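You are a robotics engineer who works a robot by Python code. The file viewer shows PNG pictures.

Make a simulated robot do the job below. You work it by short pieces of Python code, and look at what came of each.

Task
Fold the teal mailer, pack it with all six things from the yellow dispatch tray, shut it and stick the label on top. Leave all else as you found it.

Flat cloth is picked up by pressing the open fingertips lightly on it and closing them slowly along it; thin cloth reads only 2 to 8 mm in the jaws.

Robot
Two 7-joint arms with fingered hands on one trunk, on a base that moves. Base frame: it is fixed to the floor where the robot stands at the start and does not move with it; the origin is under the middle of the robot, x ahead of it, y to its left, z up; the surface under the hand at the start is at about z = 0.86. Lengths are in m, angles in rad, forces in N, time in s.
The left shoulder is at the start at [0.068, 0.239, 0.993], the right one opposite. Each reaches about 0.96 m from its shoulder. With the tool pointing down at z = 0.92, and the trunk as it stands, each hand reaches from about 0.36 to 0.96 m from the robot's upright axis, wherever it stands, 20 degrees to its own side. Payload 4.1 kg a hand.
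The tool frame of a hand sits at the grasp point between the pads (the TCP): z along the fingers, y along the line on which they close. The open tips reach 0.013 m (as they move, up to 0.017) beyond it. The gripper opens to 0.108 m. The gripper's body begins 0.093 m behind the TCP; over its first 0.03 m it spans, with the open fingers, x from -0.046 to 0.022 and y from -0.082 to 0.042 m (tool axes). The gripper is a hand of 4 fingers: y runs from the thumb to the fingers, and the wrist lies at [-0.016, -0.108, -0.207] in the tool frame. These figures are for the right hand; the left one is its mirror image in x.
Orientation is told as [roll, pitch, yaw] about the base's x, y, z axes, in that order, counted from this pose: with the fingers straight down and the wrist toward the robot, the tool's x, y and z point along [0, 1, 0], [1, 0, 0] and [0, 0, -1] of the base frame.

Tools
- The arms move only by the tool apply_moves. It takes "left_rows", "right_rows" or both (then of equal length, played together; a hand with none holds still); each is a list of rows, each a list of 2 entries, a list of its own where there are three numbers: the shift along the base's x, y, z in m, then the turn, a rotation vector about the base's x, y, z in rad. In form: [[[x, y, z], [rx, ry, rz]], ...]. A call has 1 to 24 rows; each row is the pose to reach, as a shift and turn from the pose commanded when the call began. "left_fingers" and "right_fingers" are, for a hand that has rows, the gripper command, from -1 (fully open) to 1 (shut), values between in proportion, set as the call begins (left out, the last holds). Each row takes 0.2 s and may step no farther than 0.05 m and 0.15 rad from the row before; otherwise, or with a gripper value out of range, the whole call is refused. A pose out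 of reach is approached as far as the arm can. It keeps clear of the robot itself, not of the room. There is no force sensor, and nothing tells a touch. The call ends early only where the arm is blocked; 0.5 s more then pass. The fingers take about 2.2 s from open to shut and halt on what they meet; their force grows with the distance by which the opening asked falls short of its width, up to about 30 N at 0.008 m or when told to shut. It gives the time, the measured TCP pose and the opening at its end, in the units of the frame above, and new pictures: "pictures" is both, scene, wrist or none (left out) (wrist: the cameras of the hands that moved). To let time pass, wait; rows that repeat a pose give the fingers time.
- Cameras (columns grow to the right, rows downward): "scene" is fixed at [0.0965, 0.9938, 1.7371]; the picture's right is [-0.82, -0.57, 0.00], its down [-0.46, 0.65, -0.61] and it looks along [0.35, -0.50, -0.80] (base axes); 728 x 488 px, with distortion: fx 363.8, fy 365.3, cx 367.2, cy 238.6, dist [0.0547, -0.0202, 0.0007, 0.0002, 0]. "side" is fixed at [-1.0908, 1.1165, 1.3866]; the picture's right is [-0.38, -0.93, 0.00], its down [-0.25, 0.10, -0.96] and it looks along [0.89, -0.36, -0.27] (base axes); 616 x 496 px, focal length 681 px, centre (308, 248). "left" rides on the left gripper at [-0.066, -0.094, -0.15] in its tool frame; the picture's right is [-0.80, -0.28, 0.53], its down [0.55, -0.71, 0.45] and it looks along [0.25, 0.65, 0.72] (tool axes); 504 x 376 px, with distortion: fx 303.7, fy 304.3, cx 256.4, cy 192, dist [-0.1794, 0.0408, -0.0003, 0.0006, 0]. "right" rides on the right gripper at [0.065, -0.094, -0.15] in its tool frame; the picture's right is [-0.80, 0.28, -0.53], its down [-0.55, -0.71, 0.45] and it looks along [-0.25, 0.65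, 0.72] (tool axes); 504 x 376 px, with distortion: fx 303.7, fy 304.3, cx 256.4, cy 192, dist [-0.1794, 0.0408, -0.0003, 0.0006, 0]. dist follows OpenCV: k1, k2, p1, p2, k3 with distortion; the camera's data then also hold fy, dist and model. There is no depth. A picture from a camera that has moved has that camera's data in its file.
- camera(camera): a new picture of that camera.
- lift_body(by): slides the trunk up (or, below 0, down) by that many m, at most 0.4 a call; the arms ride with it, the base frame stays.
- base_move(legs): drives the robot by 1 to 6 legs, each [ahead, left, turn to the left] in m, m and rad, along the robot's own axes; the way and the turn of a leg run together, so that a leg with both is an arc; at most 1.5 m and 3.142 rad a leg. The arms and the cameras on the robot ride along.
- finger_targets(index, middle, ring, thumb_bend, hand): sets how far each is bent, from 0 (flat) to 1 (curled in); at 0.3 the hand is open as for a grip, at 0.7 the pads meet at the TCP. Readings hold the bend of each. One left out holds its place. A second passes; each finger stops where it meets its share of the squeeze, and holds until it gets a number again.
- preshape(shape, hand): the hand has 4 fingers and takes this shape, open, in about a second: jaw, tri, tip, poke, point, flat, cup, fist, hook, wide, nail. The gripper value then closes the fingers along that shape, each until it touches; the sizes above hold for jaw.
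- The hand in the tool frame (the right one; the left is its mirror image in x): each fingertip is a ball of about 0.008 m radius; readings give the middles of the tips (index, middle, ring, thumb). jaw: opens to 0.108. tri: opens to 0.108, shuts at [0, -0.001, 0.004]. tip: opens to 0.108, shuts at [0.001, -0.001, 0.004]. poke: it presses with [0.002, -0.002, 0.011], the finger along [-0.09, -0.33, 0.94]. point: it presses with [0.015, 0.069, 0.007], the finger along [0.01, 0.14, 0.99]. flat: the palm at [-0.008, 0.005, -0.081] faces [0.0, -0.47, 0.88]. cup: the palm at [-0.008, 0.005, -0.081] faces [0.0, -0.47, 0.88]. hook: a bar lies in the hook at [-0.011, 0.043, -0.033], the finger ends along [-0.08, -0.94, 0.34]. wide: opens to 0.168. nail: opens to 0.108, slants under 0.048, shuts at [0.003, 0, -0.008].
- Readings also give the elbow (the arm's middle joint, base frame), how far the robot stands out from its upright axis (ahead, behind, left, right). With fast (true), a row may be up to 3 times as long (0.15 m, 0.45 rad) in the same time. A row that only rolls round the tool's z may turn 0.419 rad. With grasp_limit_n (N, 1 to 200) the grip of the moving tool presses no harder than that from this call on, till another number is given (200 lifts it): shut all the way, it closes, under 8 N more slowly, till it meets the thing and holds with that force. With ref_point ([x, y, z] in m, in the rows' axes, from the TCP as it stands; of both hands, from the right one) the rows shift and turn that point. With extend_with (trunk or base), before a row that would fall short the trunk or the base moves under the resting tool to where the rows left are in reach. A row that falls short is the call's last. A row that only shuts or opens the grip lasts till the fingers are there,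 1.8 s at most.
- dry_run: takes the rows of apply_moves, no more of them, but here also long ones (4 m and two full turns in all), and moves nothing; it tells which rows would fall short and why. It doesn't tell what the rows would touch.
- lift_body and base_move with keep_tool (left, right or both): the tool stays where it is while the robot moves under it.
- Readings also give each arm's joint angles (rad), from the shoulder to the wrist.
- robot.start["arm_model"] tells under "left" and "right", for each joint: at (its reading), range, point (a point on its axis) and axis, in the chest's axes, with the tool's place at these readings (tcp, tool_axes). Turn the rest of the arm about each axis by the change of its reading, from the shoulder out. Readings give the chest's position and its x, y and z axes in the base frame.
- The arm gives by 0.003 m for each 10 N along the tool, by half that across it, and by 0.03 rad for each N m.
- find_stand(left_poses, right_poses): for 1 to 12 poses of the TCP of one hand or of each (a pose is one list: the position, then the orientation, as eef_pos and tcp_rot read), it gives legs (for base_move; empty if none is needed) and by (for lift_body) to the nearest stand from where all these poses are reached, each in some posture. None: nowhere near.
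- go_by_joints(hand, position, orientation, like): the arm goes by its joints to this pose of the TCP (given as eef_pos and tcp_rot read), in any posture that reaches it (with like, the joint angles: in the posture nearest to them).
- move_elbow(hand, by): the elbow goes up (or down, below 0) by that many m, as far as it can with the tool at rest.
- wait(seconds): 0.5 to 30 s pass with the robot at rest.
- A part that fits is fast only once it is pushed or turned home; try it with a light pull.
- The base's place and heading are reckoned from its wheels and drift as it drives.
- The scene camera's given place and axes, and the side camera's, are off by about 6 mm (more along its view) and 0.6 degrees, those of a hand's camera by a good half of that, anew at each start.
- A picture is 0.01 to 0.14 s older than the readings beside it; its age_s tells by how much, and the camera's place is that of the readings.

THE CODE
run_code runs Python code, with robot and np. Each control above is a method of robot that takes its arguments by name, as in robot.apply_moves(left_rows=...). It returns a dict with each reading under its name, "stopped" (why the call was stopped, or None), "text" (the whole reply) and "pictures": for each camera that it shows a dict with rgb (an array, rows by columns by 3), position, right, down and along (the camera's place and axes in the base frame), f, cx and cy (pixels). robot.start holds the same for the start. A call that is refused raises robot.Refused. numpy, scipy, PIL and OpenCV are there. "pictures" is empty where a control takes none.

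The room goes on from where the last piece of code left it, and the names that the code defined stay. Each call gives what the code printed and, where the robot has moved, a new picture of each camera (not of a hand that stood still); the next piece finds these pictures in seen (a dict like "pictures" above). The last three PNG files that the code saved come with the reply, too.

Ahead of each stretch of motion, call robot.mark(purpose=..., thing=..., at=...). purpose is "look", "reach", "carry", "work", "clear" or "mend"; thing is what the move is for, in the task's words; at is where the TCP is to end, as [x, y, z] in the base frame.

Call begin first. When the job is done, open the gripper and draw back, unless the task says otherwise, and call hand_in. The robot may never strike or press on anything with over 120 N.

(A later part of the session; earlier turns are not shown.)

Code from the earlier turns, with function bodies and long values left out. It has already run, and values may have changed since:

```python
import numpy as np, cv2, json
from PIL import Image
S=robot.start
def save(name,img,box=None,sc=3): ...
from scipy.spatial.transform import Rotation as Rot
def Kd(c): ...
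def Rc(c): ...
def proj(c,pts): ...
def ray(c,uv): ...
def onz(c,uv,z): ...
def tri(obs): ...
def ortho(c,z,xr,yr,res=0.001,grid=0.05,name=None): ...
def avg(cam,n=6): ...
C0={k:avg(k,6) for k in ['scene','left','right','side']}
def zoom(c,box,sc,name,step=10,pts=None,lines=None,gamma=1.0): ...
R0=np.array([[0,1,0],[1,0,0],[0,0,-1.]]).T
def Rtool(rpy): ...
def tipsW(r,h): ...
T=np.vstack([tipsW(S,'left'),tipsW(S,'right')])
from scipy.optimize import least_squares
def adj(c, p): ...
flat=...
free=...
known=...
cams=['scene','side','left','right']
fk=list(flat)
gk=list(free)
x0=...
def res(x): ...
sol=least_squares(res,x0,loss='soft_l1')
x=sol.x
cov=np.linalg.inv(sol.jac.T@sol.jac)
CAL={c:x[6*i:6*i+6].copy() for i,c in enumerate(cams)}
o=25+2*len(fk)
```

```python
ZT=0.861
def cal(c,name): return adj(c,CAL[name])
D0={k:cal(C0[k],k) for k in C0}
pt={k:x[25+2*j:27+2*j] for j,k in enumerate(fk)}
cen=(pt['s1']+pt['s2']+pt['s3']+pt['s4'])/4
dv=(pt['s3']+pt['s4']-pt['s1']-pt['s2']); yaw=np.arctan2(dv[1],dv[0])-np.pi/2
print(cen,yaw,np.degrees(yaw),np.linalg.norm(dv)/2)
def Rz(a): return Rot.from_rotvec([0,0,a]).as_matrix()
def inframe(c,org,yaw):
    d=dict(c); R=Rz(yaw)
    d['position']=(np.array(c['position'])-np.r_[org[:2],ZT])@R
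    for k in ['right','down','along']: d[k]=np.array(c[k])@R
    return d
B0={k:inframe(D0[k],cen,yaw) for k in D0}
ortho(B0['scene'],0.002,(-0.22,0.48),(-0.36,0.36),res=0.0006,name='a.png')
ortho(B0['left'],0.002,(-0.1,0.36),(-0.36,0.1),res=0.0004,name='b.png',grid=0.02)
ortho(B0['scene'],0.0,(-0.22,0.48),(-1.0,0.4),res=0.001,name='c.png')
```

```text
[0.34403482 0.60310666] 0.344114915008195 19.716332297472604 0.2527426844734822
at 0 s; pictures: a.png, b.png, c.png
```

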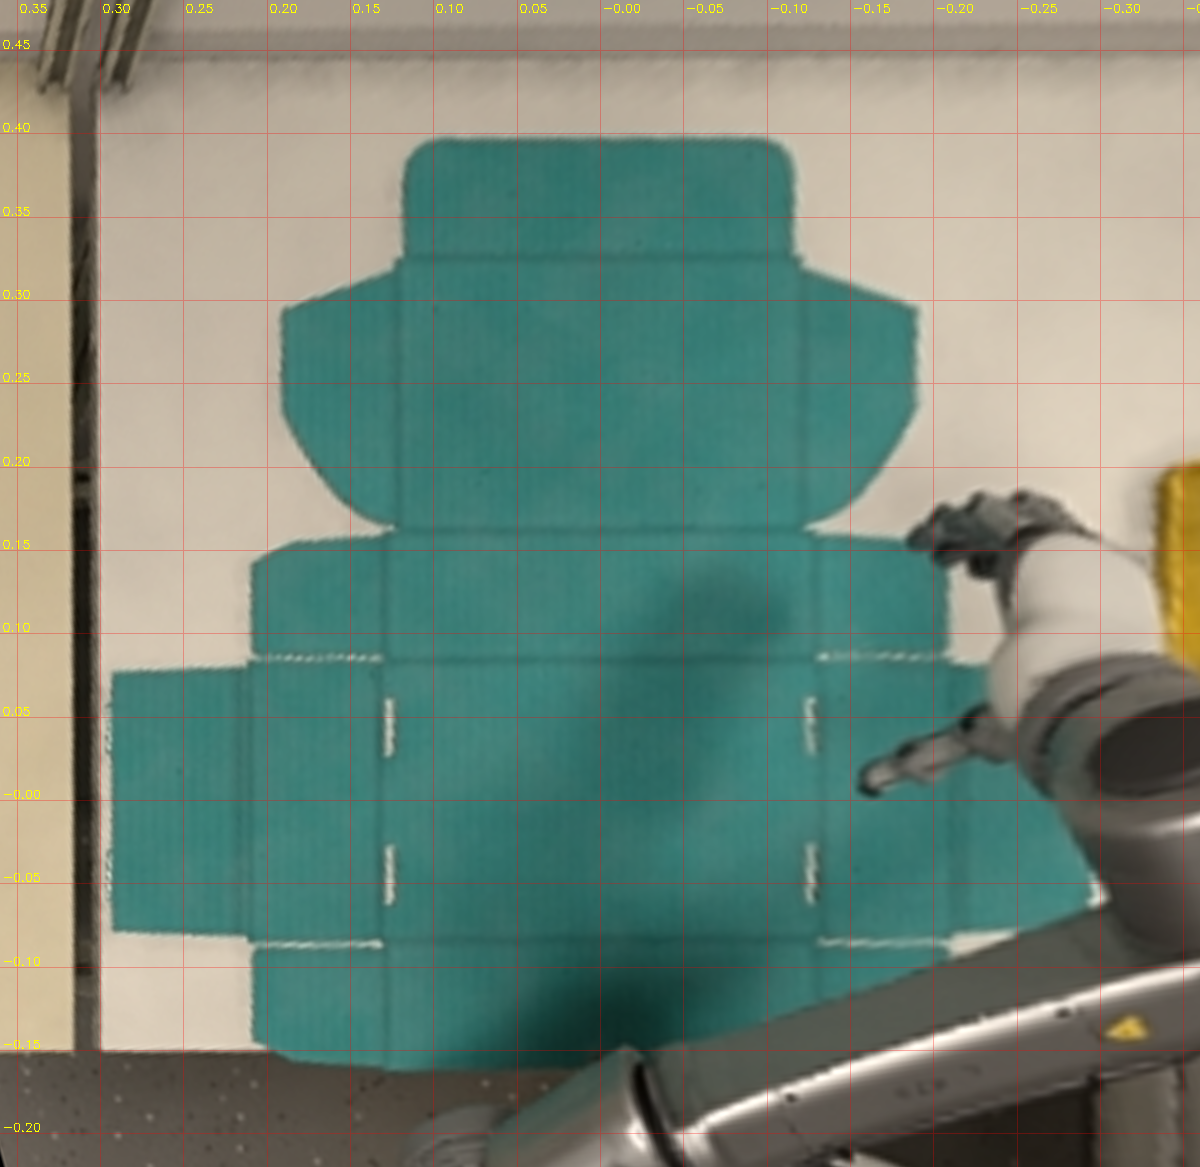

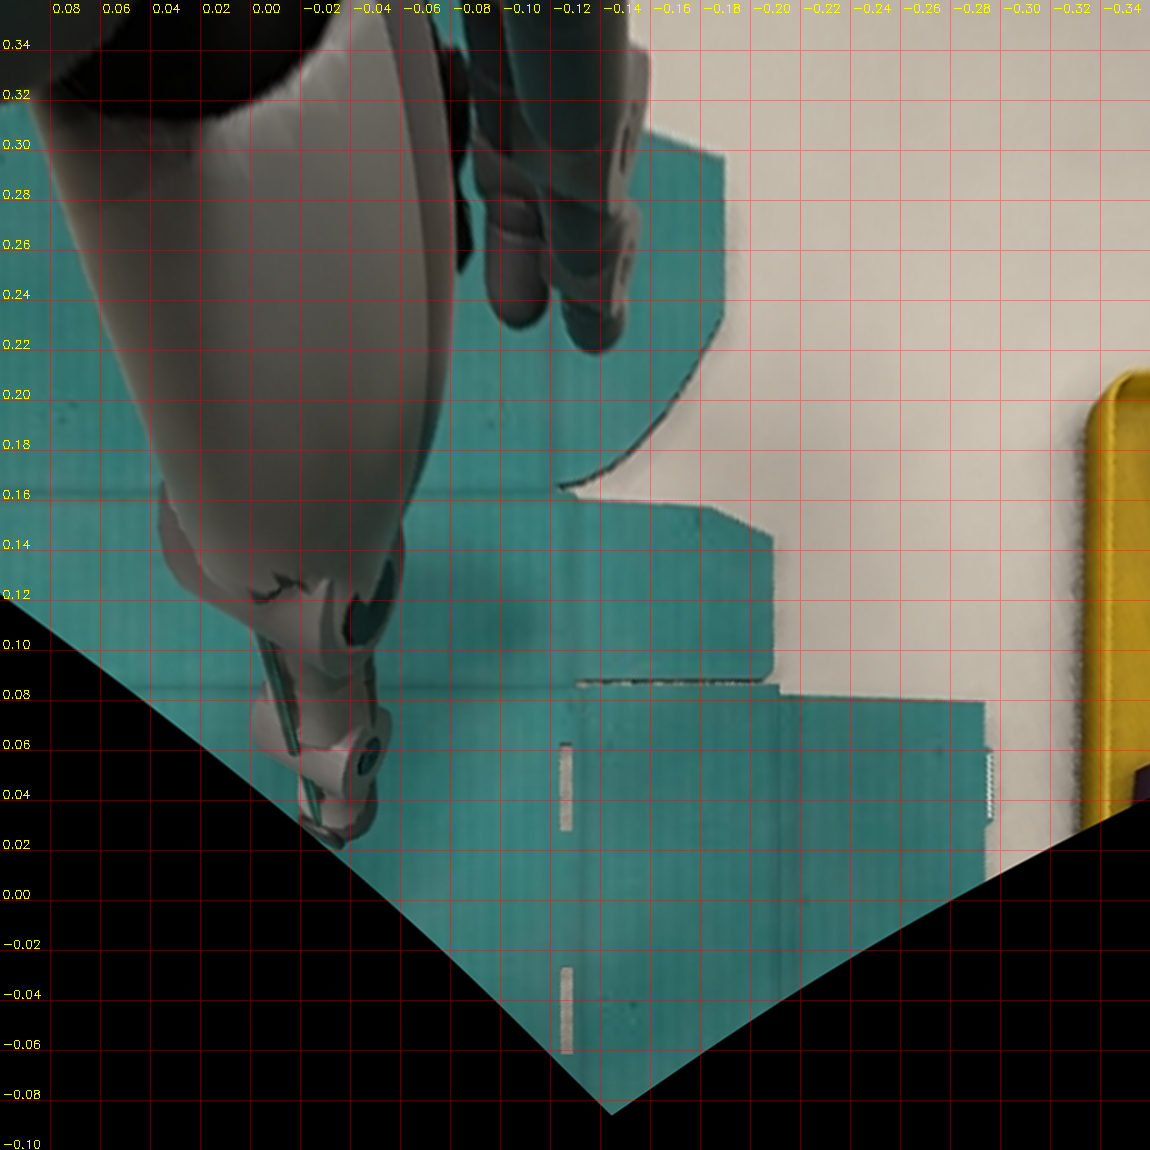

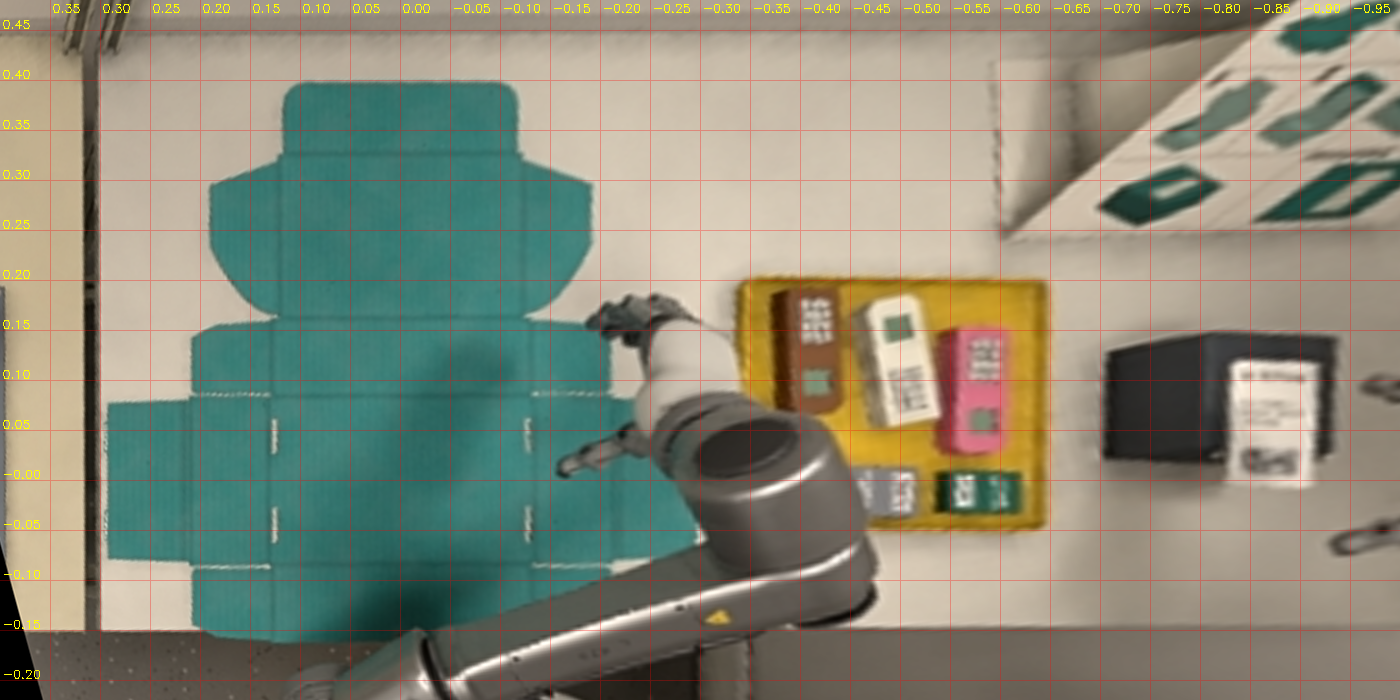

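```python
AM=S['arm_model']
def fk_arm(h,q):
    m=AM[h]; R=np.eye(3); t=np.zeros(3); pts=[]; axs=[]
    for i in range(7):
        a=np.array(m['axis'][i]); a=a/np.linalg.norm(a); p=np.array(m['point'][i])
        pts.append(R@p+t); axs.append(R@a)
        Ri=Rot.from_rotvec(a*(q[i]-m['at'][i])).as_matrix()
        t=R@(p-Ri@p)+t; R=R@Ri
    A=np.array(m['tool_axes']).T; U,_,Vt=np.linalg.svd(A); A=U@Vt
    return R@np.array(m['tcp'])+t,R@A,np.array(pts),np.array(axs)
def ik_arm(h,p,R,q0,it=80,wmid=0.02):
    rg=np.array(AM[h]['range']); q=np.array(q0,float); mid=rg.mean(1); half=(rg[:,1]-rg[:,0])/2
    for k in range(it):
        pp,RR,pts,axs=fk_arm(h,q)
        e=np.r_[p-pp,0.25*Rot.from_matrix(R@RR.T).as_rotvec()]
        J=np.vstack([np.cross(axs,pp-pts).T,0.25*axs.T])
        Ji=J.T@np.linalg.inv(J@J.T+1e-4*np.eye(6))
        g=-((q-mid)/half)**3*wmid*(k<it-10)
        dq=Ji@e+(np.eye(7)-Ji@J)@g
        dq*=min(1,0.25/max(1e-9,np.abs(dq).max()))
        q=np.clip(q+dq,rg[:,0]+0.02,rg[:,1]-0.02)
    return q,np.linalg.norm(e),pts
def toolframe(r,h,p): return (np.array(p)-r[h+'_eef_pos'])@Rtool(r[h+'_tcp_rot'])
ob={'iMCP':dict(scene=(422.5,73.3),side=(440,144),right=(343,123)),
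'iPIP':dict(scene=(415,89),side=(435.3,160),right=(293,152)),
'iDIP':dict(side=(434.2,167.5),right=(275,163)),
'tIP':dict(scene=(445.5,102),side=(461.5,170),right=(243,328)),
'tMP':dict(scene=(444.5,91),side=(458.5,157),right=(283,288)),
'tbase':dict(scene=(442,76),side=(453,140),right=(360,200)),
'tnail':dict(right=(227,362),scene=(447.7,109.3),side=(463,180))}
for k,o in ob.items():
    p,e=tri([(D0[c],uv) for c,uv in o.items()]); print(k,np.round(toolframe(S,'right',p),4),e)
for h in ['left','right']:
    p,R,pts,axs=fk_arm(h,AM[h]['at']); print(h,np.round((pts-p)@R,3))
save('a.png',C0['left']['rgb'],(190,120,330,376),5)
zoom(C0['scene'],(400,20,490,115),10,'b.png')
zoom(C0['side'],(0,240,300,460),4,'c.png',20)
```

```text
iMCP [ 0.0102  0.0331 -0.0835] [array([-0.3,  1.1]), array([ 0.1, -0.4]), array([ 3.8, -0.7])]
iPIP [ 0.011   0.0522 -0.0332] [array([ 0. , -0.7]), array([0.2, 0.3]), array([-2.2, -0.3])]
iDIP [ 0.0099  0.059  -0.0114] [array([-0., -0.]), array([0. , 0.1])]
tIP [-0.003  -0.0539 -0.017 ] [array([ 0.7, -0.5]), array([-1. ,  0.7]), array([1.9, 0.3])]
tMP [ 0.0027 -0.045  -0.0529] [array([ 0.2, -0.4]), array([-1. ,  0.5]), array([2.6, 4.1])]
tbase [ 0.014  -0.033  -0.1004] [array([-0.1, -0.1]), array([-0.5, -0. ]), array([1.5, 5.2])]
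tnail [-0.0082 -0.064   0.0082] [array([-3.7, -7.8]), array([ 0.8, -0.4]), array([0.7, 0.1])]
left [[-0.352 -0.357 -0.003]
 [-0.279 -0.358 -0.003]
 [-0.165 -0.362  0.012]
 [ 0.104 -0.347  0.024]
 [ 0.076 -0.27  -0.05 ]
 [ 0.016 -0.108 -0.207]
 [ 0.016 -0.075 -0.163]]
right [[-0.169 -0.472  0.081]
 [-0.235 -0.451  0.054]
 [-0.272 -0.351  0.011]
 [-0.332 -0.114 -0.103]
 [-0.243 -0.078 -0.157]
 [-0.016 -0.108 -0.207]
 [-0.016 -0.075 -0.163]]
at 0 s; pictures: a.png, b.png, c.png
```

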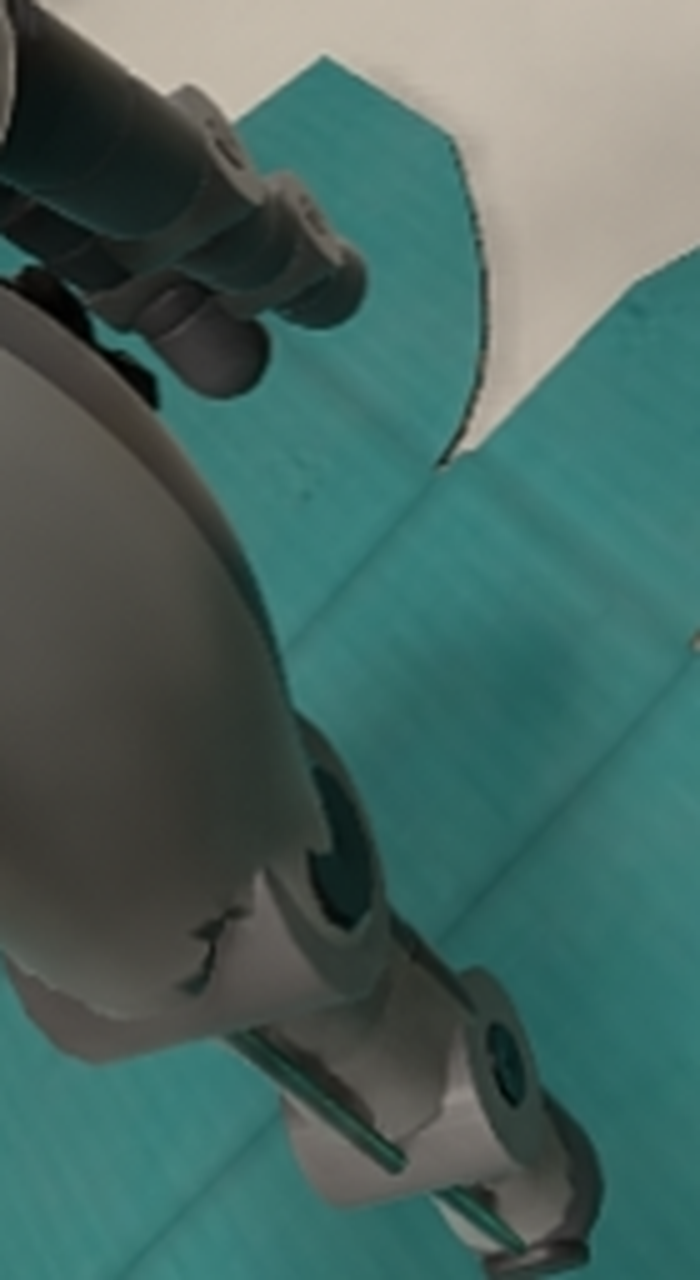

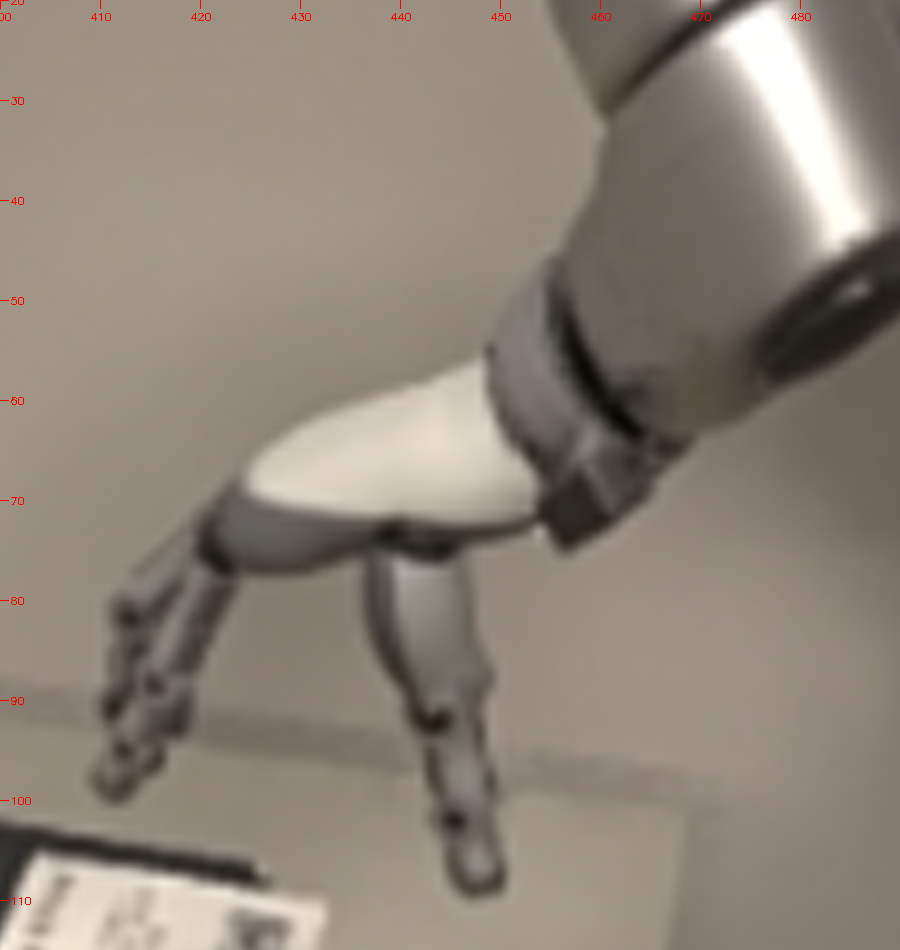

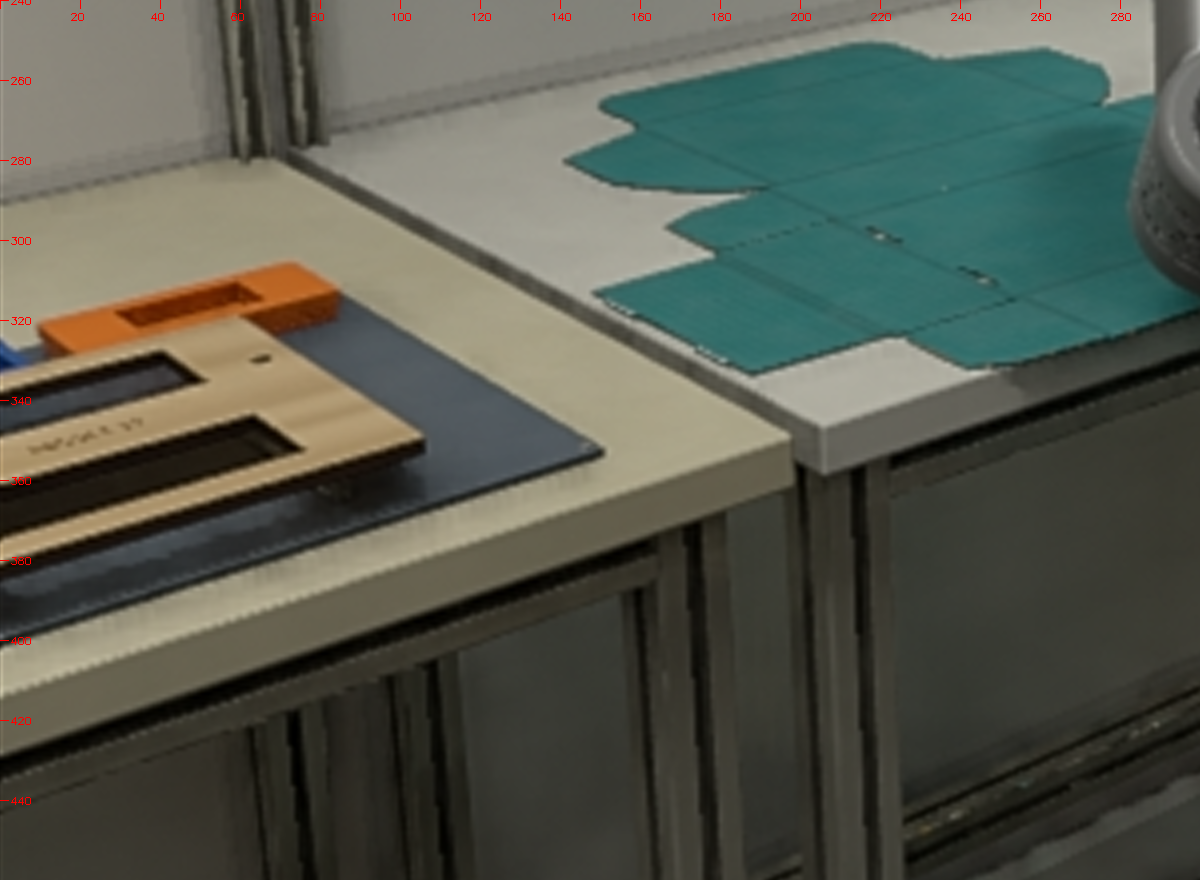

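```python
def Ori(psi,phi=0,rho=0):
    return (Rot.from_euler('z',psi,degrees=True)*Rot.from_euler('y',-phi,degrees=True)*Rot.from_euler('x',rho,degrees=True)).as_matrix()@R0
def mir(h,p): return np.array(p,float)*([1,1,1] if h=='right' else [-1,1,1])
TH=[-0.007,-0.061,0.002]
keys=[('right','hold',(0.02,-0.08,0.01),Ori(30,0),[0,0,0]),
('left','hold',(0.02,0.08,0.01),Ori(-30,0),[0,0,0]),
('left','lift',(-0.158,0.08,-0.01),Ori(-35,65),TH),
('right','lift',(-0.158,-0.08,-0.01),Ori(35,65),TH),
('left','lift2',(-0.05,0.08,0.05),Ori(-35,45),TH),
('right','wing',(0.2,-0.17,0.01),Ori(55,55),TH),
('right','ear',(0.12,-0.21,0.01),Ori(90,55),TH),
('right','hug',(0.16,-0.1,0.06),Ori(80,60,0),TH),
('right','side',(0,-0.295,0.01),Ori(90,55),TH),
('left','side',(0,0.295,0.01),Ori(-90,55),TH),
('right','pinch',(0,-0.128,0.03),Ori(90,0),[0,0,0]),
('left','pinch',(0,0.128,0.03),Ori(-90,0),[0,0,0]),
('right','item',(0.12,-0.55,0.015),Ori(90,0),[0,0,0]),
('right','batt',(0.0,-0.55,0.015),Ori(0,0),[0,0,0]),
('right','label',(0.0,-0.78,0.075),Ori(0,60),[0,0,0]),
('left','lidtop',(0.12,0.05,0.30),Ori(-20,50),[0,0,0])]
np.set_printoptions(linewidth=200,suppress=True,precision=3)
for bx,by,cz in [(-0.53,-0.03,0.28),(-0.58,-0.03,0.28),(-0.53,-0.03,0.38)]:
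    print('stand',bx,by,cz)
    for h,n,p,R,off in keys:
        tcp=np.array(p)-R@mir(h,off)
        q0=[0.5,0.9,0.2,1.7,1.5,-1.2,0.5] if h=='left' else [0.5,0.9,0.2,1.7,-1.5,1.2,-0.5]
        best=None
        for qq in (q0,AM[h]['at']):
            q,e,pts=ik_arm(h,tcp-[bx,by,cz],R,qq,120,0.05)
            rg=np.array(AM[h]['range']); mg=np.minimum(q-rg[:,0],rg[:,1]-q).min()
            if best is None or (e<1e-3 and mg>best[3]): best=(q,e,pts,mg)
        q,e,pts,mg=best
        print(' ',h[0],n,'err %.3f mg %.2f'%(e,mg),np.round(q,1),'elbow',pts[3]+[bx,by,cz],'wrist',pts[5]+[bx,by,cz])
```

```text
stand -0.53 -0.03 0.28
  r hold err 0.000 mg 0.54 [ 1.5  0.9 -1.5  2.  -2.1  0.9 -2.1] elbow [-0.11  -0.457  0.333] wrist [-0.066 -0.148  0.217]
  l hold err 0.000 mg 0.20 [ 0.8  0.9 -1.   2.3  0.7 -1.3  1. ] elbow [-0.192  0.459  0.153] wrist [-0.066  0.148  0.217]
  l lift err 0.000 mg 0.05 [-0.5  0.4 -0.6  2.5 -0.3 -0.1  0.4] elbow [-0.62   0.346 -0.043] wrist [-0.324  0.208  0.035]
  r lift err 0.000 mg 0.22 [-0.4  0.4 -0.6  2.3 -1.4 -0.   1.5] elbow [-0.583 -0.389 -0.067] wrist [-0.324 -0.208  0.036]
  l lift2 err 0.000 mg 0.02 [ 0.3  0.8 -0.8  2.5 -0.1 -0.8  0.9] elbow [-0.339  0.455  0.013] wrist [-0.193  0.191  0.164]
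  r wing err 0.000 mg 0.95 [ 0.6  0.5 -0.4  1.3 -0.9  0.6  1.6] elbow [-0.218 -0.435  0.026] wrist [ 0.094 -0.338  0.091]
  r ear err 0.000 mg 0.74 [ 0.7  0.7 -0.7  1.1 -0.5  1.3  1.4] elbow [-0.198 -0.48   0.085] wrist [ 0.129 -0.408  0.091]
  r hug err 0.000 mg 0.95 [ 0.7  0.6 -0.6  1.2 -0.6  0.9  1.5] elbow [-0.174 -0.42   0.063] wrist [ 0.134 -0.303  0.124]
  r side err 0.000 mg 0.78 [ 0.4  1.  -0.6  1.5 -0.4  1.2  1.4] elbow [-0.316 -0.577  0.096] wrist [ 0.009 -0.493  0.091]
  l side err 0.000 mg 0.37 [ 0.3  0.7  0.3  1.6  2.3 -1.6 -1.1] elbow [-0.322  0.448  0.015] wrist [0.009 0.493 0.091]
  r pinch err 0.000 mg 0.61 [ 1.   0.9 -0.9  1.7 -1.4  1.1  2.4] elbow [-0.163 -0.512  0.196] wrist [ 0.016 -0.236  0.237]
  l pinch err 0.000 mg 0.39 [ 0.8  1.  -0.7  2.1  1.7 -1.2 -0.5] elbow [-0.21   0.491  0.187] wrist [0.016 0.236 0.237]
  r item err 0.000 mg 0.27 [ 1.1  1.  -1.   0.4 -1.1  1.7  1.1] elbow [-0.171 -0.532  0.232] wrist [ 0.136 -0.658  0.222]
  r batt err 0.000 mg 0.13 [ 0.6  1.8 -1.   1.7 -1.6  0.5 -2.9] elbow [-0.402 -0.644  0.356] wrist [-0.108 -0.566  0.222]
  r label err 0.434 mg 0.02 [ 0.3  0.7  1.2  0.8 -1.6  1.2 -3. ] elbow [-0.337 -0.54   0.034] wrist [-0.234 -0.851  0.086]
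  l lidtop err 0.000 mg 0.22 [ 0.9  0.7 -0.6  2.3  0.1 -1.3  0.9] elbow [-0.151  0.387  0.123] wrist [-0.089  0.143  0.35 ]
stand -0.58 -0.03 0.28
  r hold err 0.000 mg 0.72 [ 1.5  0.9 -1.5  1.8 -2.   0.8 -2.2] elbow [-0.154 -0.446  0.336] wrist [-0.066 -0.148  0.217]
  l hold err 0.000 mg 0.36 [ 0.9  0.9 -1.   2.2  0.8 -1.3  0.9] elbow [-0.226  0.444  0.155] wrist [-0.066  0.148  0.217]
  l lift err 0.000 mg 0.08 [-0.3  0.4 -0.6  2.4 -0.  -0.2  0.2] elbow [-0.618  0.341 -0.064] wrist [-0.324  0.208  0.036]
  r lift err 0.000 mg 0.30 [-0.3  0.2 -0.4  2.2 -1.8  0.3  1.9] elbow [-0.612 -0.318 -0.089] wrist [-0.324 -0.208  0.036]
  l lift2 err 0.000 mg 0.14 [ 0.3  0.7 -0.7  2.4 -0.  -0.8  0.8] elbow [-0.362  0.443  0.015] wrist [-0.193  0.191  0.164]
  r wing err 0.000 mg 0.88 [ 0.7  0.5 -0.4  1.  -0.9  0.7  1.6] elbow [-0.23  -0.401  0.044] wrist [ 0.094 -0.338  0.091]
  r ear err 0.000 mg 0.61 [ 0.8  0.6 -0.7  0.8 -0.5  1.4  1.4] elbow [-0.204 -0.437  0.103] wrist [ 0.129 -0.408  0.091]
  r hug err 0.000 mg 0.88 [ 0.9  0.5 -0.6  0.9 -0.6  1.1  1.5] elbow [-0.189 -0.382  0.087] wrist [ 0.134 -0.303  0.124]
  r side err 0.000 mg 0.71 [ 0.5  0.9 -0.6  1.3 -0.4  1.3  1.4] elbow [-0.321 -0.553  0.097] wrist [ 0.009 -0.493  0.091]
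  l side err 0.000 mg 0.32 [ 0.4  0.7  0.2  1.4  2.2 -1.7 -1.1] elbow [-0.323  0.435  0.032] wrist [0.009 0.493 0.091]
  r pinch err 0.000 mg 0.73 [ 1.   0.9 -1.   1.5 -1.3  1.2  2.3] elbow [-0.194 -0.49   0.201] wrist [ 0.016 -0.236  0.237]
  l pinch err 0.000 mg 0.58 [ 0.9  1.  -0.7  1.9  1.7 -1.3 -0.6] elbow [-0.234  0.467  0.187] wrist [0.016 0.236 0.237]
  r item err 0.072 mg 0.02 [ 1.2  0.8  0.9  0.1 -2.8  1.8  0.9] elbow [-0.185 -0.485  0.219] wrist [ 0.105 -0.653  0.238]
  r batt err 0.000 mg 0.08 [ 0.7  1.7 -1.   1.6 -1.6  0.6 -2.9] elbow [-0.414 -0.642  0.326] wrist [-0.108 -0.566  0.222]
  r label err 0.464 mg 0.02 [ 0.4  0.8  1.2  0.6 -1.5  1.2 -3. ] elbow [-0.357 -0.55   0.064] wrist [-0.234 -0.858  0.081]
  l lidtop err 0.000 mg 0.38 [ 0.9  0.6 -0.6  2.1  0.1 -1.1  0.9] elbow [-0.193  0.372  0.123] wrist [-0.089  0.143  0.35 ]
stand -0.53 -0.03 0.38
  r hold err 0.000 mg 0.50 [ 1.2  0.8 -1.5  1.9 -2.4  0.9 -2.1] elbow [-0.112 -0.455  0.34 ] wrist [-0.066 -0.148  0.217]
  l hold err 0.000 mg 0.35 [ 0.6  0.8 -0.9  2.2  0.5 -1.3  0.8] elbow [-0.244  0.431  0.152] wrist [-0.066  0.148  0.217]
  l lift err 0.000 mg 0.17 [-0.5  0.5 -0.7  2.3  0.6  0.1 -0.5] elbow [-0.623  0.37   0.069] wrist [-0.324  0.208  0.036]
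  r lift err 0.000 mg 0.45 [-0.5  0.2 -0.6  2.1 -0.8  0.3  0.7] elbow [-0.645 -0.299  0.04 ] wrist [-0.324 -0.208  0.036]
  l lift2 err 0.000 mg 0.21 [ 0.   0.6 -0.7  2.3 -0.2 -0.6  0.6] elbow [-0.43   0.404  0.052] wrist [-0.193  0.191  0.164]
  r wing err 0.000 mg 0.81 [ 0.5  0.4 -0.4  1.1 -0.8  0.7  1.4] elbow [-0.235 -0.393  0.091] wrist [ 0.094 -0.338  0.091]
  r ear err 0.000 mg 0.62 [ 0.7  0.6 -0.7  0.9 -0.5  1.4  1.2] elbow [-0.198 -0.444  0.152] wrist [ 0.129 -0.408  0.091]
  r hug err 0.000 mg 0.85 [ 0.7  0.5 -0.6  1.  -0.6  1.1  1.3] elbow [-0.189 -0.39   0.129] wrist [ 0.134 -0.303  0.124]
  r side err 0.000 mg 0.68 [ 0.4  0.9 -0.7  1.3 -0.4  1.3  1.2] elbow [-0.315 -0.548  0.155] wrist [ 0.009 -0.493  0.091]
  l side err 0.000 mg 0.31 [ 0.3  0.6  0.2  1.4  2.2 -1.7 -1.3] elbow [-0.328  0.432  0.099] wrist [0.009 0.493 0.091]
  r pinch err 0.000 mg 0.72 [ 0.8  0.8 -0.9  1.6 -1.5  1.1  2.3] elbow [-0.188 -0.497  0.218] wrist [ 0.016 -0.236  0.237]
  l pinch err 0.000 mg 0.48 [ 0.7  0.9 -0.8  2.   1.5 -1.2 -0.6] elbow [-0.23   0.476  0.224] wrist [0.016 0.236 0.237]
  r item err 0.046 mg 0.02 [ 1.1  0.8 -0.8  0.1 -1.3  1.7  0.8] elbow [-0.13  -0.466  0.293] wrist [ 0.154 -0.626  0.232]
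  r batt err 0.000 mg 0.28 [ 0.7  1.6 -1.2  1.7 -1.8  0.4 -2.7] elbow [-0.367 -0.644  0.415] wrist [-0.108 -0.566  0.222]
  r label err 0.593 mg 0.02 [ 0.4  0.9  0.9  0.1 -1.   1.3 -3. ] elbow [-0.323 -0.58   0.195] wrist [-0.234 -0.867  0.053]
  l lidtop err 0.000 mg 0.27 [ 0.7  0.7 -0.7  2.2 -0.1 -1.1  1.1] elbow [-0.201  0.406  0.171] wrist [-0.089  0.143  0.35 ]
at 0 s; pictures: none, as the robot has not moved
```

```python
tgt=cen+(Rz(yaw)@[-0.55,-0.04,0])[:2]
th=yaw+0.001
V=np.array([[np.sin(th)/th,-(1-np.cos(th))/th],[(1-np.cos(th))/th,np.sin(th)/th]])
leg=np.linalg.solve(V,tgt-[-0.0006,0.001]); print(tgt,leg,th)
robot.mark(purpose='reach',thing='teal mailer',at=[float(cen[0]),float(cen[1]),1.07])
r=robot.lift_body(by=0.22,keep_tool='both'); print(r['text'])
r=robot.base_move(legs=[[float(leg[0]),float(leg[1]),float(th)]]); print(r['text'])
```

```text
[-0.16  0.38] [-0.093  0.403] 0.345114915008195
time_s: 3.9
left_eef_pos: [0.4299, 0.5198, 0.9874]
left_tcp_rot: [-0.001, 0.003, 0.0]
left_opening: 0.1074
left_shape: jaw
left_bend: [0.3, 0.3, 0.3, 0.3]
left_fingertips: [[-0.0087, 0.0614, 0.0038], [0.0099, 0.062, 0.0038], [0.0283, 0.0619, 0.0], [0.0071, -0.0611, 0.002]]
left_joint angles: [-0.288, 1.063, 0.49, 2.36, 1.063, -1.433, 0.414]
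left_elbow: [0.0126, 0.5799, 1.0472]
right_eef_pos: [0.5447, 0.0053, 1.0727]
right_tcp_rot: [-0.001, 0.004, -0.001]
right_opening: 0.1078
right_shape: jaw
right_bend: [0.3, 0.3, 0.3, 0.3]
right_fingertips: [[0.0094, 0.0612, 0.0045], [-0.01, 0.0617, 0.0032], [-0.0281, 0.0619, 0.0], [-0.0064, -0.0614, 0.0023]]
right_joint angles: [1.559, 0.689, -1.124, 1.939, -2.066, 1.667, -1.634]
right_elbow: [0.4543, -0.3418, 1.2794]
trunk travel left (down, up): [-0.72, 0.22]
robot x, y, heading: [-0.0006, 0.001, -0.001]
stands out: [0.627, 0.289, 0.662, 0.405]
chest position: [0.004, 0.0025, 1.2123]
chest axes: [[1.0, 0.0, -0.003], [0.0, 1.0, -0.0017], [0.003, 0.0017, 1.0]]
time_s: 7.2
left_eef_pos: [0.063, 1.0257, 0.9892]
left_tcp_rot: [-0.002, 0.002, 0.348]
left_opening: 0.1074
left_shape: jaw
left_bend: [0.3, 0.3, 0.3, 0.3]
left_fingertips: [[-0.0087, 0.0614, 0.0038], [0.0099, 0.062, 0.0038], [0.0283, 0.0619, 0.0], [0.0071, -0.0611, 0.002]]
left_joint angles: [-0.288, 1.065, 0.492, 2.36, 1.066, -1.435, 0.414]
left_elbow: [-0.3465, 0.939, 1.0446]
right_eef_pos: [0.3493, 0.5799, 1.0734]
right_tcp_rot: [-0.001, 0.004, 0.349]
right_opening: 0.1078
right_shape: jaw
right_bend: [0.3, 0.3, 0.3, 0.3]
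right_fingertips: [[0.0094, 0.0612, 0.0045], [-0.01, 0.0617, 0.0032], [-0.0281, 0.0619, 0.0], [-0.0064, -0.0614, 0.0023]]
right_joint angles: [1.559, 0.691, -1.122, 1.939, -2.065, 1.669, -1.635]
right_elbow: [0.3834, 0.2228, 1.275]
trunk travel left (down, up): [-0.72, 0.22]
robot x, y, heading: [-0.164, 0.3884, 0.349]
stands out: [0.627, 0.289, 0.662, 0.406]
chest position: [-0.1596, 0.3927, 1.2121]
chest axes: [[0.9396, 0.3422, -0.0031], [-0.3422, 0.9396, -0.0014], [0.0025, 0.0024, 1.0]]
at 7 s; pictures: scene, right, left, side
```

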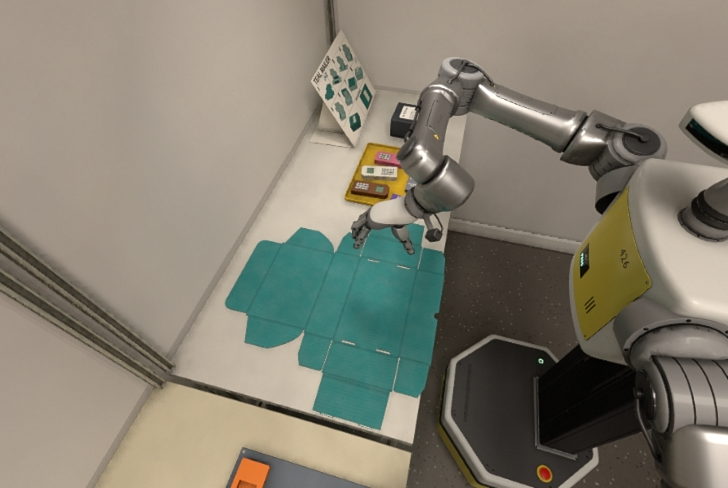

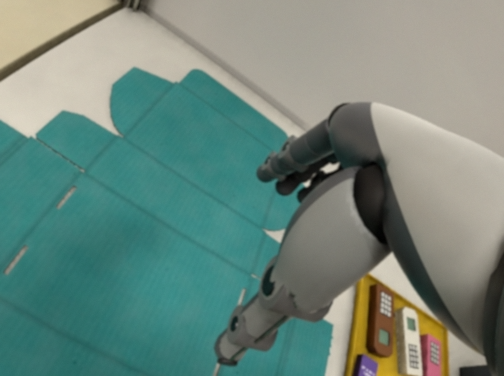

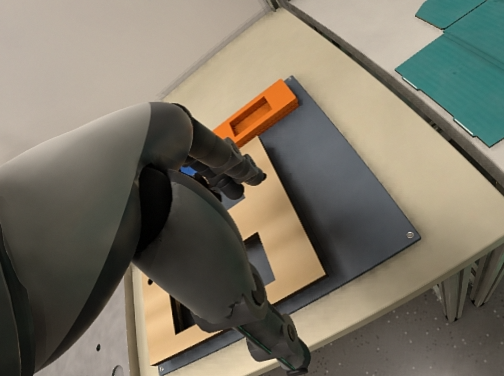

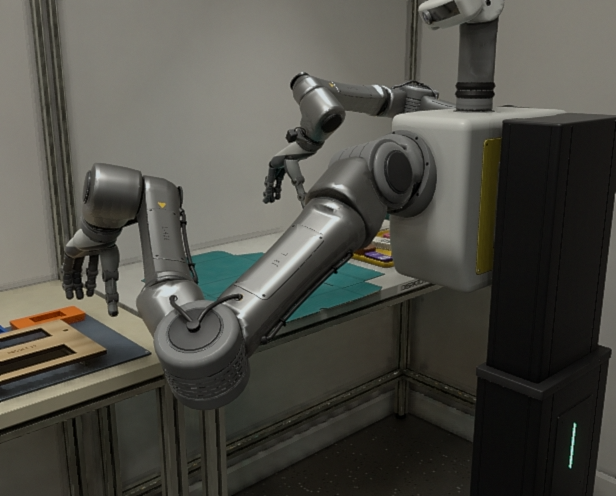

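```python
def rotabout(P,o,ax,deg):
    return (np.array(P,float)-o)@Rot.from_rotvec(np.array(ax,float)*np.radians(deg)).as_matrix().T+o
A0=dict(F=0,B=0,lid=0,tuck=0,wL=0,wR=0,eFL=0,eFR=0,eBL=0,eBR=0,sL=0,sR=0,s1L=0,s1R=0,s2L=0,s2R=0)
ZH=0.00075
def blank(a=None,pose=(0,0,0),zs=0.0015):
    A=dict(A0); A.update(a or {})
    def P3(L): return np.array([[p[0],p[1],zs] for p in L])
    fF=lambda P: rotabout(P,[-0.0842,0,ZH],[0,1,0],A['F'])
    fB=lambda P: rotabout(P,[0.0842,0,ZH],[0,-1,0],A['B'])
    fL=lambda P: fB(rotabout(P,[0.1625,0,ZH],[0,-1,0],A['lid']))
    o={}
    o['base']=P3([(-.0842,-.1325),(-.0842,.1325),(.0842,.1325),(.0842,-.1325)])
    o['F']=fF(P3([(-.0842,-.1295),(-.162,-.1295),(-.162,.1295),(-.0842,.1295)]))
    o['B']=fB(P3([(.0842,-.1295),(.1625,-.1295),(.1625,.1295),(.0842,.1295)]))
    o['lid']=fL(P3([(.1625,-.121),(.326,-.121),(.326,.121),(.1625,.121)]))
    o['tuck']=fL(rotabout(P3([(.326,-.117),(.38,-.117),(.393,-.111),(.398,-.098),(.398,.098),(.393,.111),(.38,.117),(.326,.117)]),[.326,0,ZH],[0,-1,0],A['tuck']))
    for s,n in ((1,'L'),(-1,'R')):
        o['w'+n]=fL(rotabout(P3([(.165,s*.121),(.168,s*.137),(.178,s*.153),(.2,s*.171),(.235,s*.19),(.296,s*.19),(.319,s*.121)]),[0,s*.121,ZH],[s,0,0],A['w'+n]))
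        for t,m,f in ((-1,'F',fF),(1,'B',fB)):
            o['e'+m+n]=f(rotabout(P3([(t*.0875,s*.1295),(t*.0875,s*.204),(t*.091,s*.2085),(t*.144,s*.2085),(t*.156,s*.184),(t*.16,s*.1295)]),[0,s*.1295,ZH],[s,0,0],A['e'+m+n]))
        fS=lambda P: rotabout(P,[0,s*.1325,ZH],[s,0,0],A['s'+n])
        f1=lambda P: fS(rotabout(P,[0,s*.211,ZH],[s,0,0],A['s1'+n]))
        o['s'+n]=fS(P3([(-.085,s*.1325),(-.085,s*.211),(.085,s*.211),(.085,s*.1325)]))
        o['i'+n]=f1(rotabout(P3([(-.081,s*.217),(-.078,s*.293),(.078,s*.293),(.081,s*.217)]),[0,s*.217,ZH],[s,0,0],A['s2'+n]))
        for t in (1,-1): o['slot%s%d'%(n,t)]=P3([(t*.027,s*.1238),(t*.062,s*.1238),(t*.062,s*.1288),(t*.027,s*.1288)])
    R=Rz(np.radians(pose[2]))
    return {k:v@R.T+[pose[0],pose[1],0] for k,v in o.items()}
def outl(o): return [np.vstack([v,v[:1]]) for v in o.values()]
ORG=cen.copy(); YAW=yaw   # bench frame in the robot's reckoned frame
def bf(c,name):
    c=cal(c,name)
    return inframe(c,cen,yaw) if name in('scene','side') else inframe(c,ORG,YAW)
C1={k:avg(k,4) for k in ['scene','left','right','side']}; r1=r
B1={k:bf(C1[k],k) for k in C1}
zoom(B1['right'],(0,0,504,376),2.6,'a.png',20,lines=outl(blank()))
zoom(B1['left'],(370,0,504,170),6,'b.png',20,lines=outl(blank()))
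TW=(tipsW(r1,'right')-np.r_[ORG,ZT])@Rz(YAW)
zoom(B1['scene'],(215,180,465,440),4.5,'c.png',20,lines=outl(blank()),pts=TW)
```

```text
at 7 s; pictures: a.png, b.png, c.png
```

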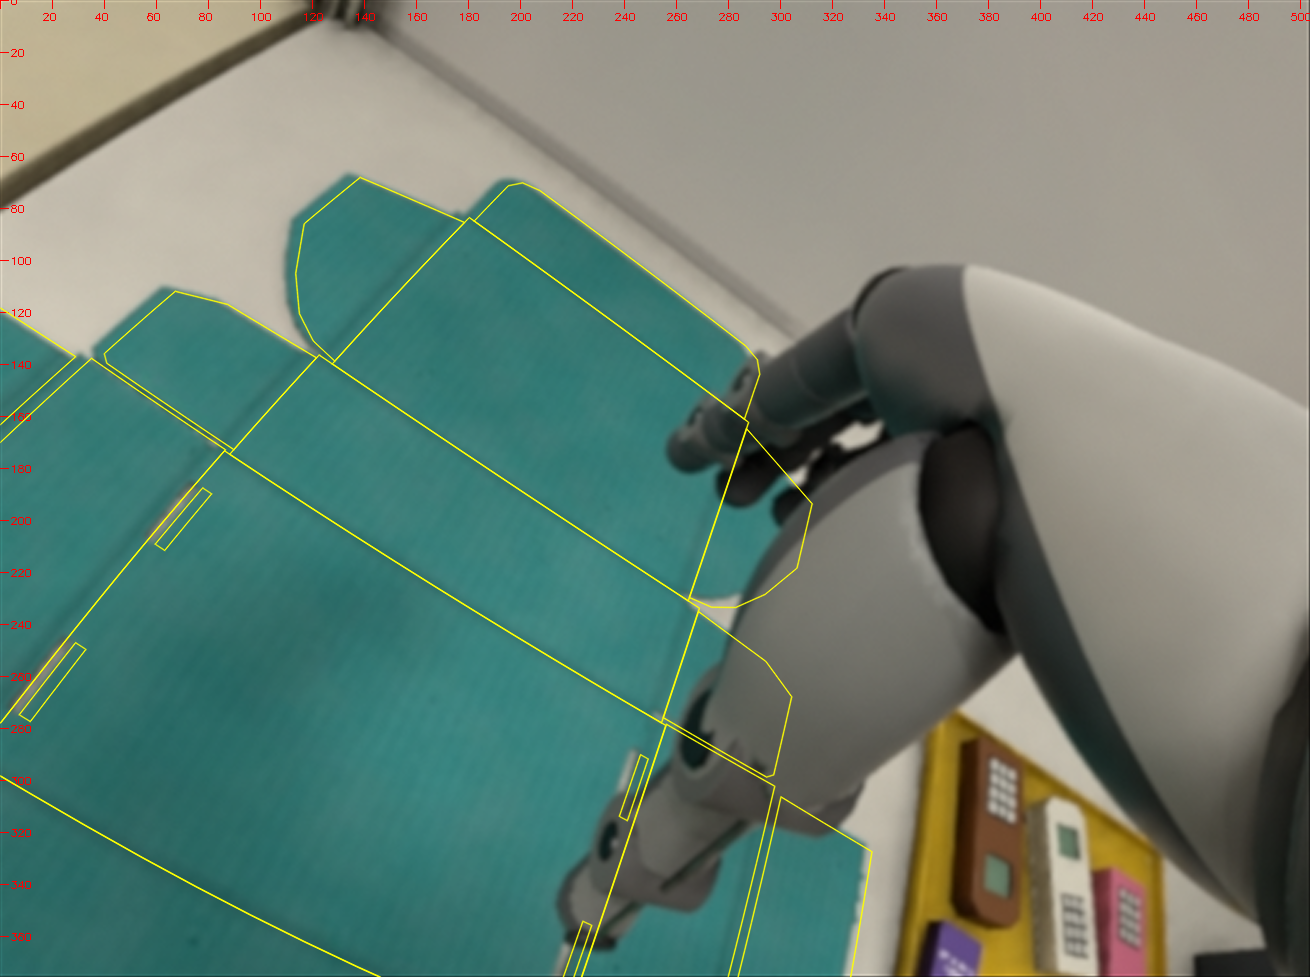

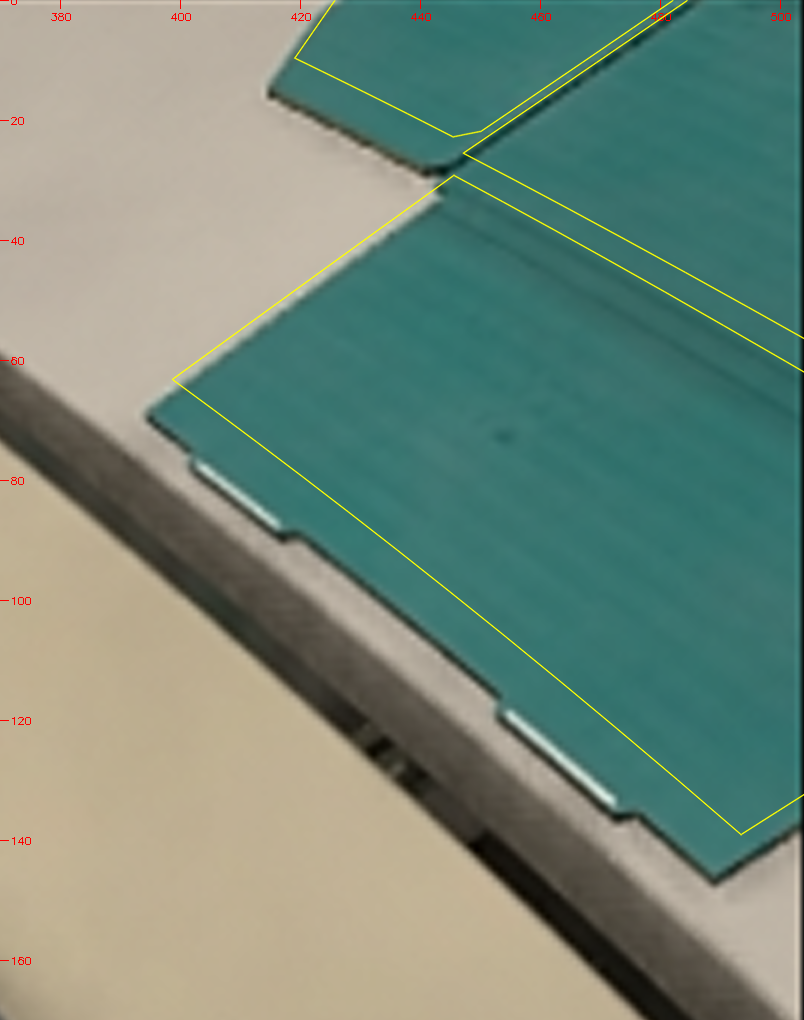

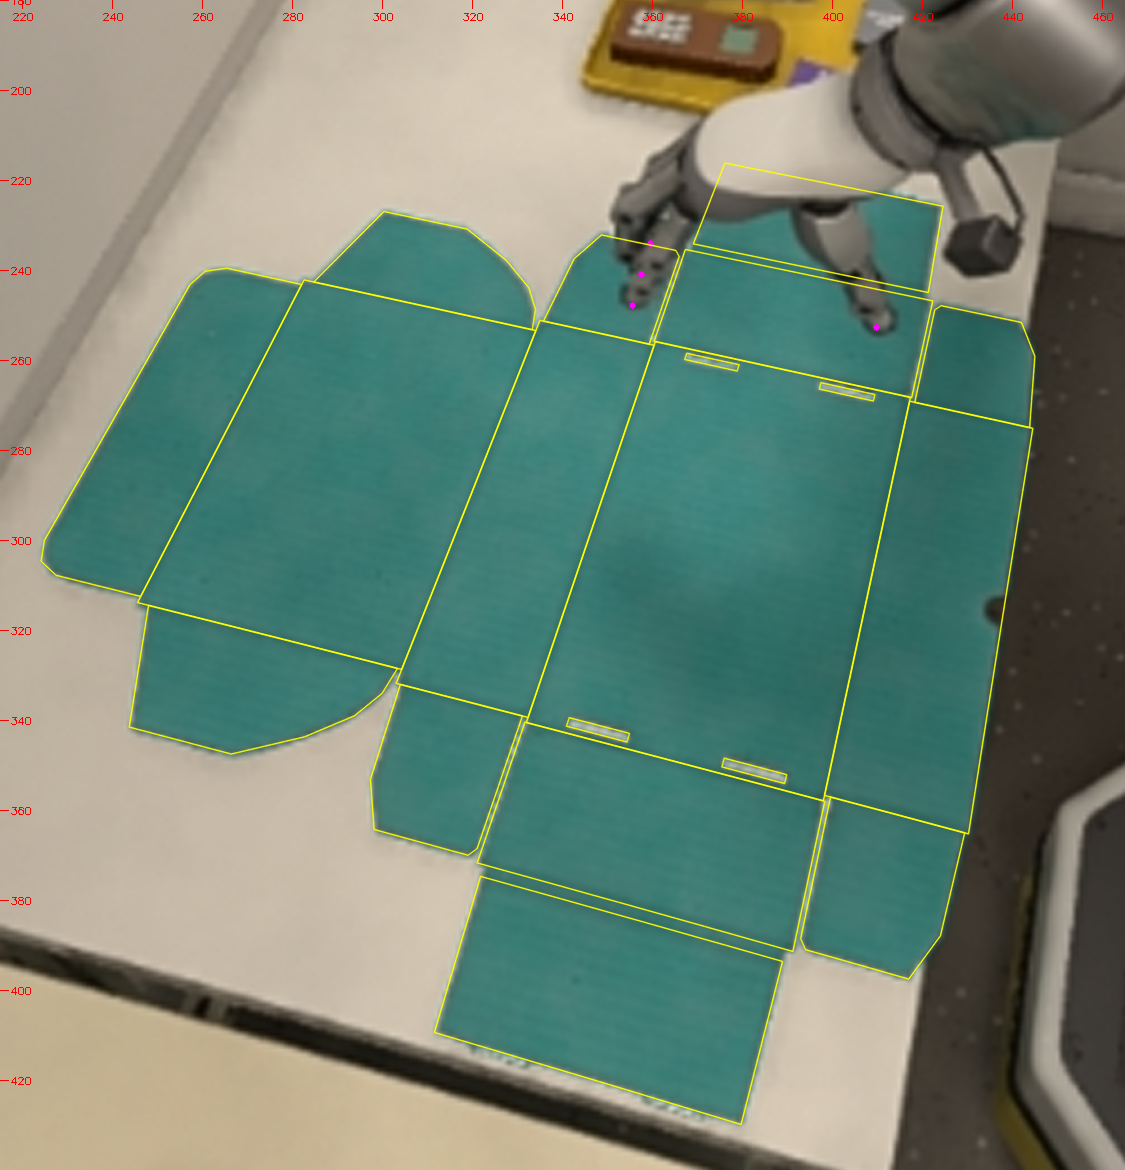

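```python
from scipy.ndimage import map_coordinates
def teal(c):
    f=np.asarray(c['rgb']).astype(float)+8
    return ((f[...,1]+f[...,2])/2-f[...,0])/((f[...,1]+f[...,2])/2+f[...,0])
def redch(c): return np.asarray(c['rgb']).astype(float)[...,0]
def edge_obs(c,edges,rng=9,step=0.006):
    # edges: list of (p0,p1,outward 3D dir); returns 3D model point, image point, image normal
    t=teal(c); Rr=redch(c); out=[]
    for p0,p1,n in edges:
        L=np.linalg.norm(p1-p0); k=max(1,int(L/step))
        for s in (np.arange(k)+0.5)/k:
            if min(s,1-s)*L<0.003: continue
            p=p0+(p1-p0)*s; uv=proj(c,p)
            if not(3<uv[0]<t.shape[1]-4 and 3<uv[1]<t.shape[0]-4): continue
            d=proj(c,p+(p1-p0)/L*0.002)-uv; d/=np.linalg.norm(d); nn=np.array([-d[1],d[0]])
            if nn@(proj(c,p+n*0.002)-uv)<0: nn=-nn
            ss=np.arange(-rng-3,rng+3.01,0.25); q=uv+ss[:,None]*nn
            tv=map_coordinates(t,[q[:,1],q[:,0]],order=1,mode='nearest'); rv=map_coordinates(Rr,[q[:,1],q[:,0]],order=1,mode='nearest')
            if tv[:6].mean()<0.2 or tv[-6:].mean()>0.03 or rv[-6:].mean()<120: continue
            lv=(rv[:6].mean()+rv[-6:].mean())/2
            ix=np.where((rv[:-1]<lv)&(rv[1:]>=lv))[0]
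            if len(ix)!=1: continue
            i=ix[0]; s0=ss[i]+0.25*(lv-rv[i])/(rv[i+1]-rv[i])
            out.append((p,uv+s0*nn,nn,n))
    return out
def free_edges(o):
    E=[]
    def add(k,idx):
        P=o[k]; cc=P.mean(0)
        for i in idx:
            a,b=P[i],P[(i+1)%len(P)]; d=(b-a)/np.linalg.norm(b-a); n=(a-cc)-d*((a-cc)@d); E.append((a,b,n/np.linalg.norm(n)))
    add('tuck',[0,3,6])
    for n in 'LR':
        add('w'+n,[4,5]); add('eB'+n,[2,3,4]); add('eF'+n,[2]); add('i'+n,[0,2])
    return E
EO={}
for tag,CC,BB in (('0',C0,{k:bf(C0[k],k) for k in C0}),('1',C1,B1)):
    for k in ['scene','left','right','side']:
        if k in('scene','side') and tag=='0' and k=='scene': continue
        EO[tag,k]=(CC[k],edge_obs(BB[k],free_edges(blank()),rng=3 if k in('scene','side') else 9)); print(tag,k,len(EO[tag,k][1]))
ortho(B1['right'],0.0015,(-0.1,0.42),(-0.33,0.33),res=0.0005,name='a.png',grid=0.02)
zoom(B1['scene'],(340,200,440,270),10,'b.png',10)
zoom(B1['side'],(40,130,330,340),4.5,'c.png',10,pts=np.vstack([TW,(tipsW(r1,'left')-np.r_[ORG,ZT])@Rz(YAW)]))
```

```text
0 left 53
0 right 0
0 side 98
1 scene 165
1 left 20
1 right 95
1 side 35
at 7 s; pictures: a.png, b.png, c.png
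```

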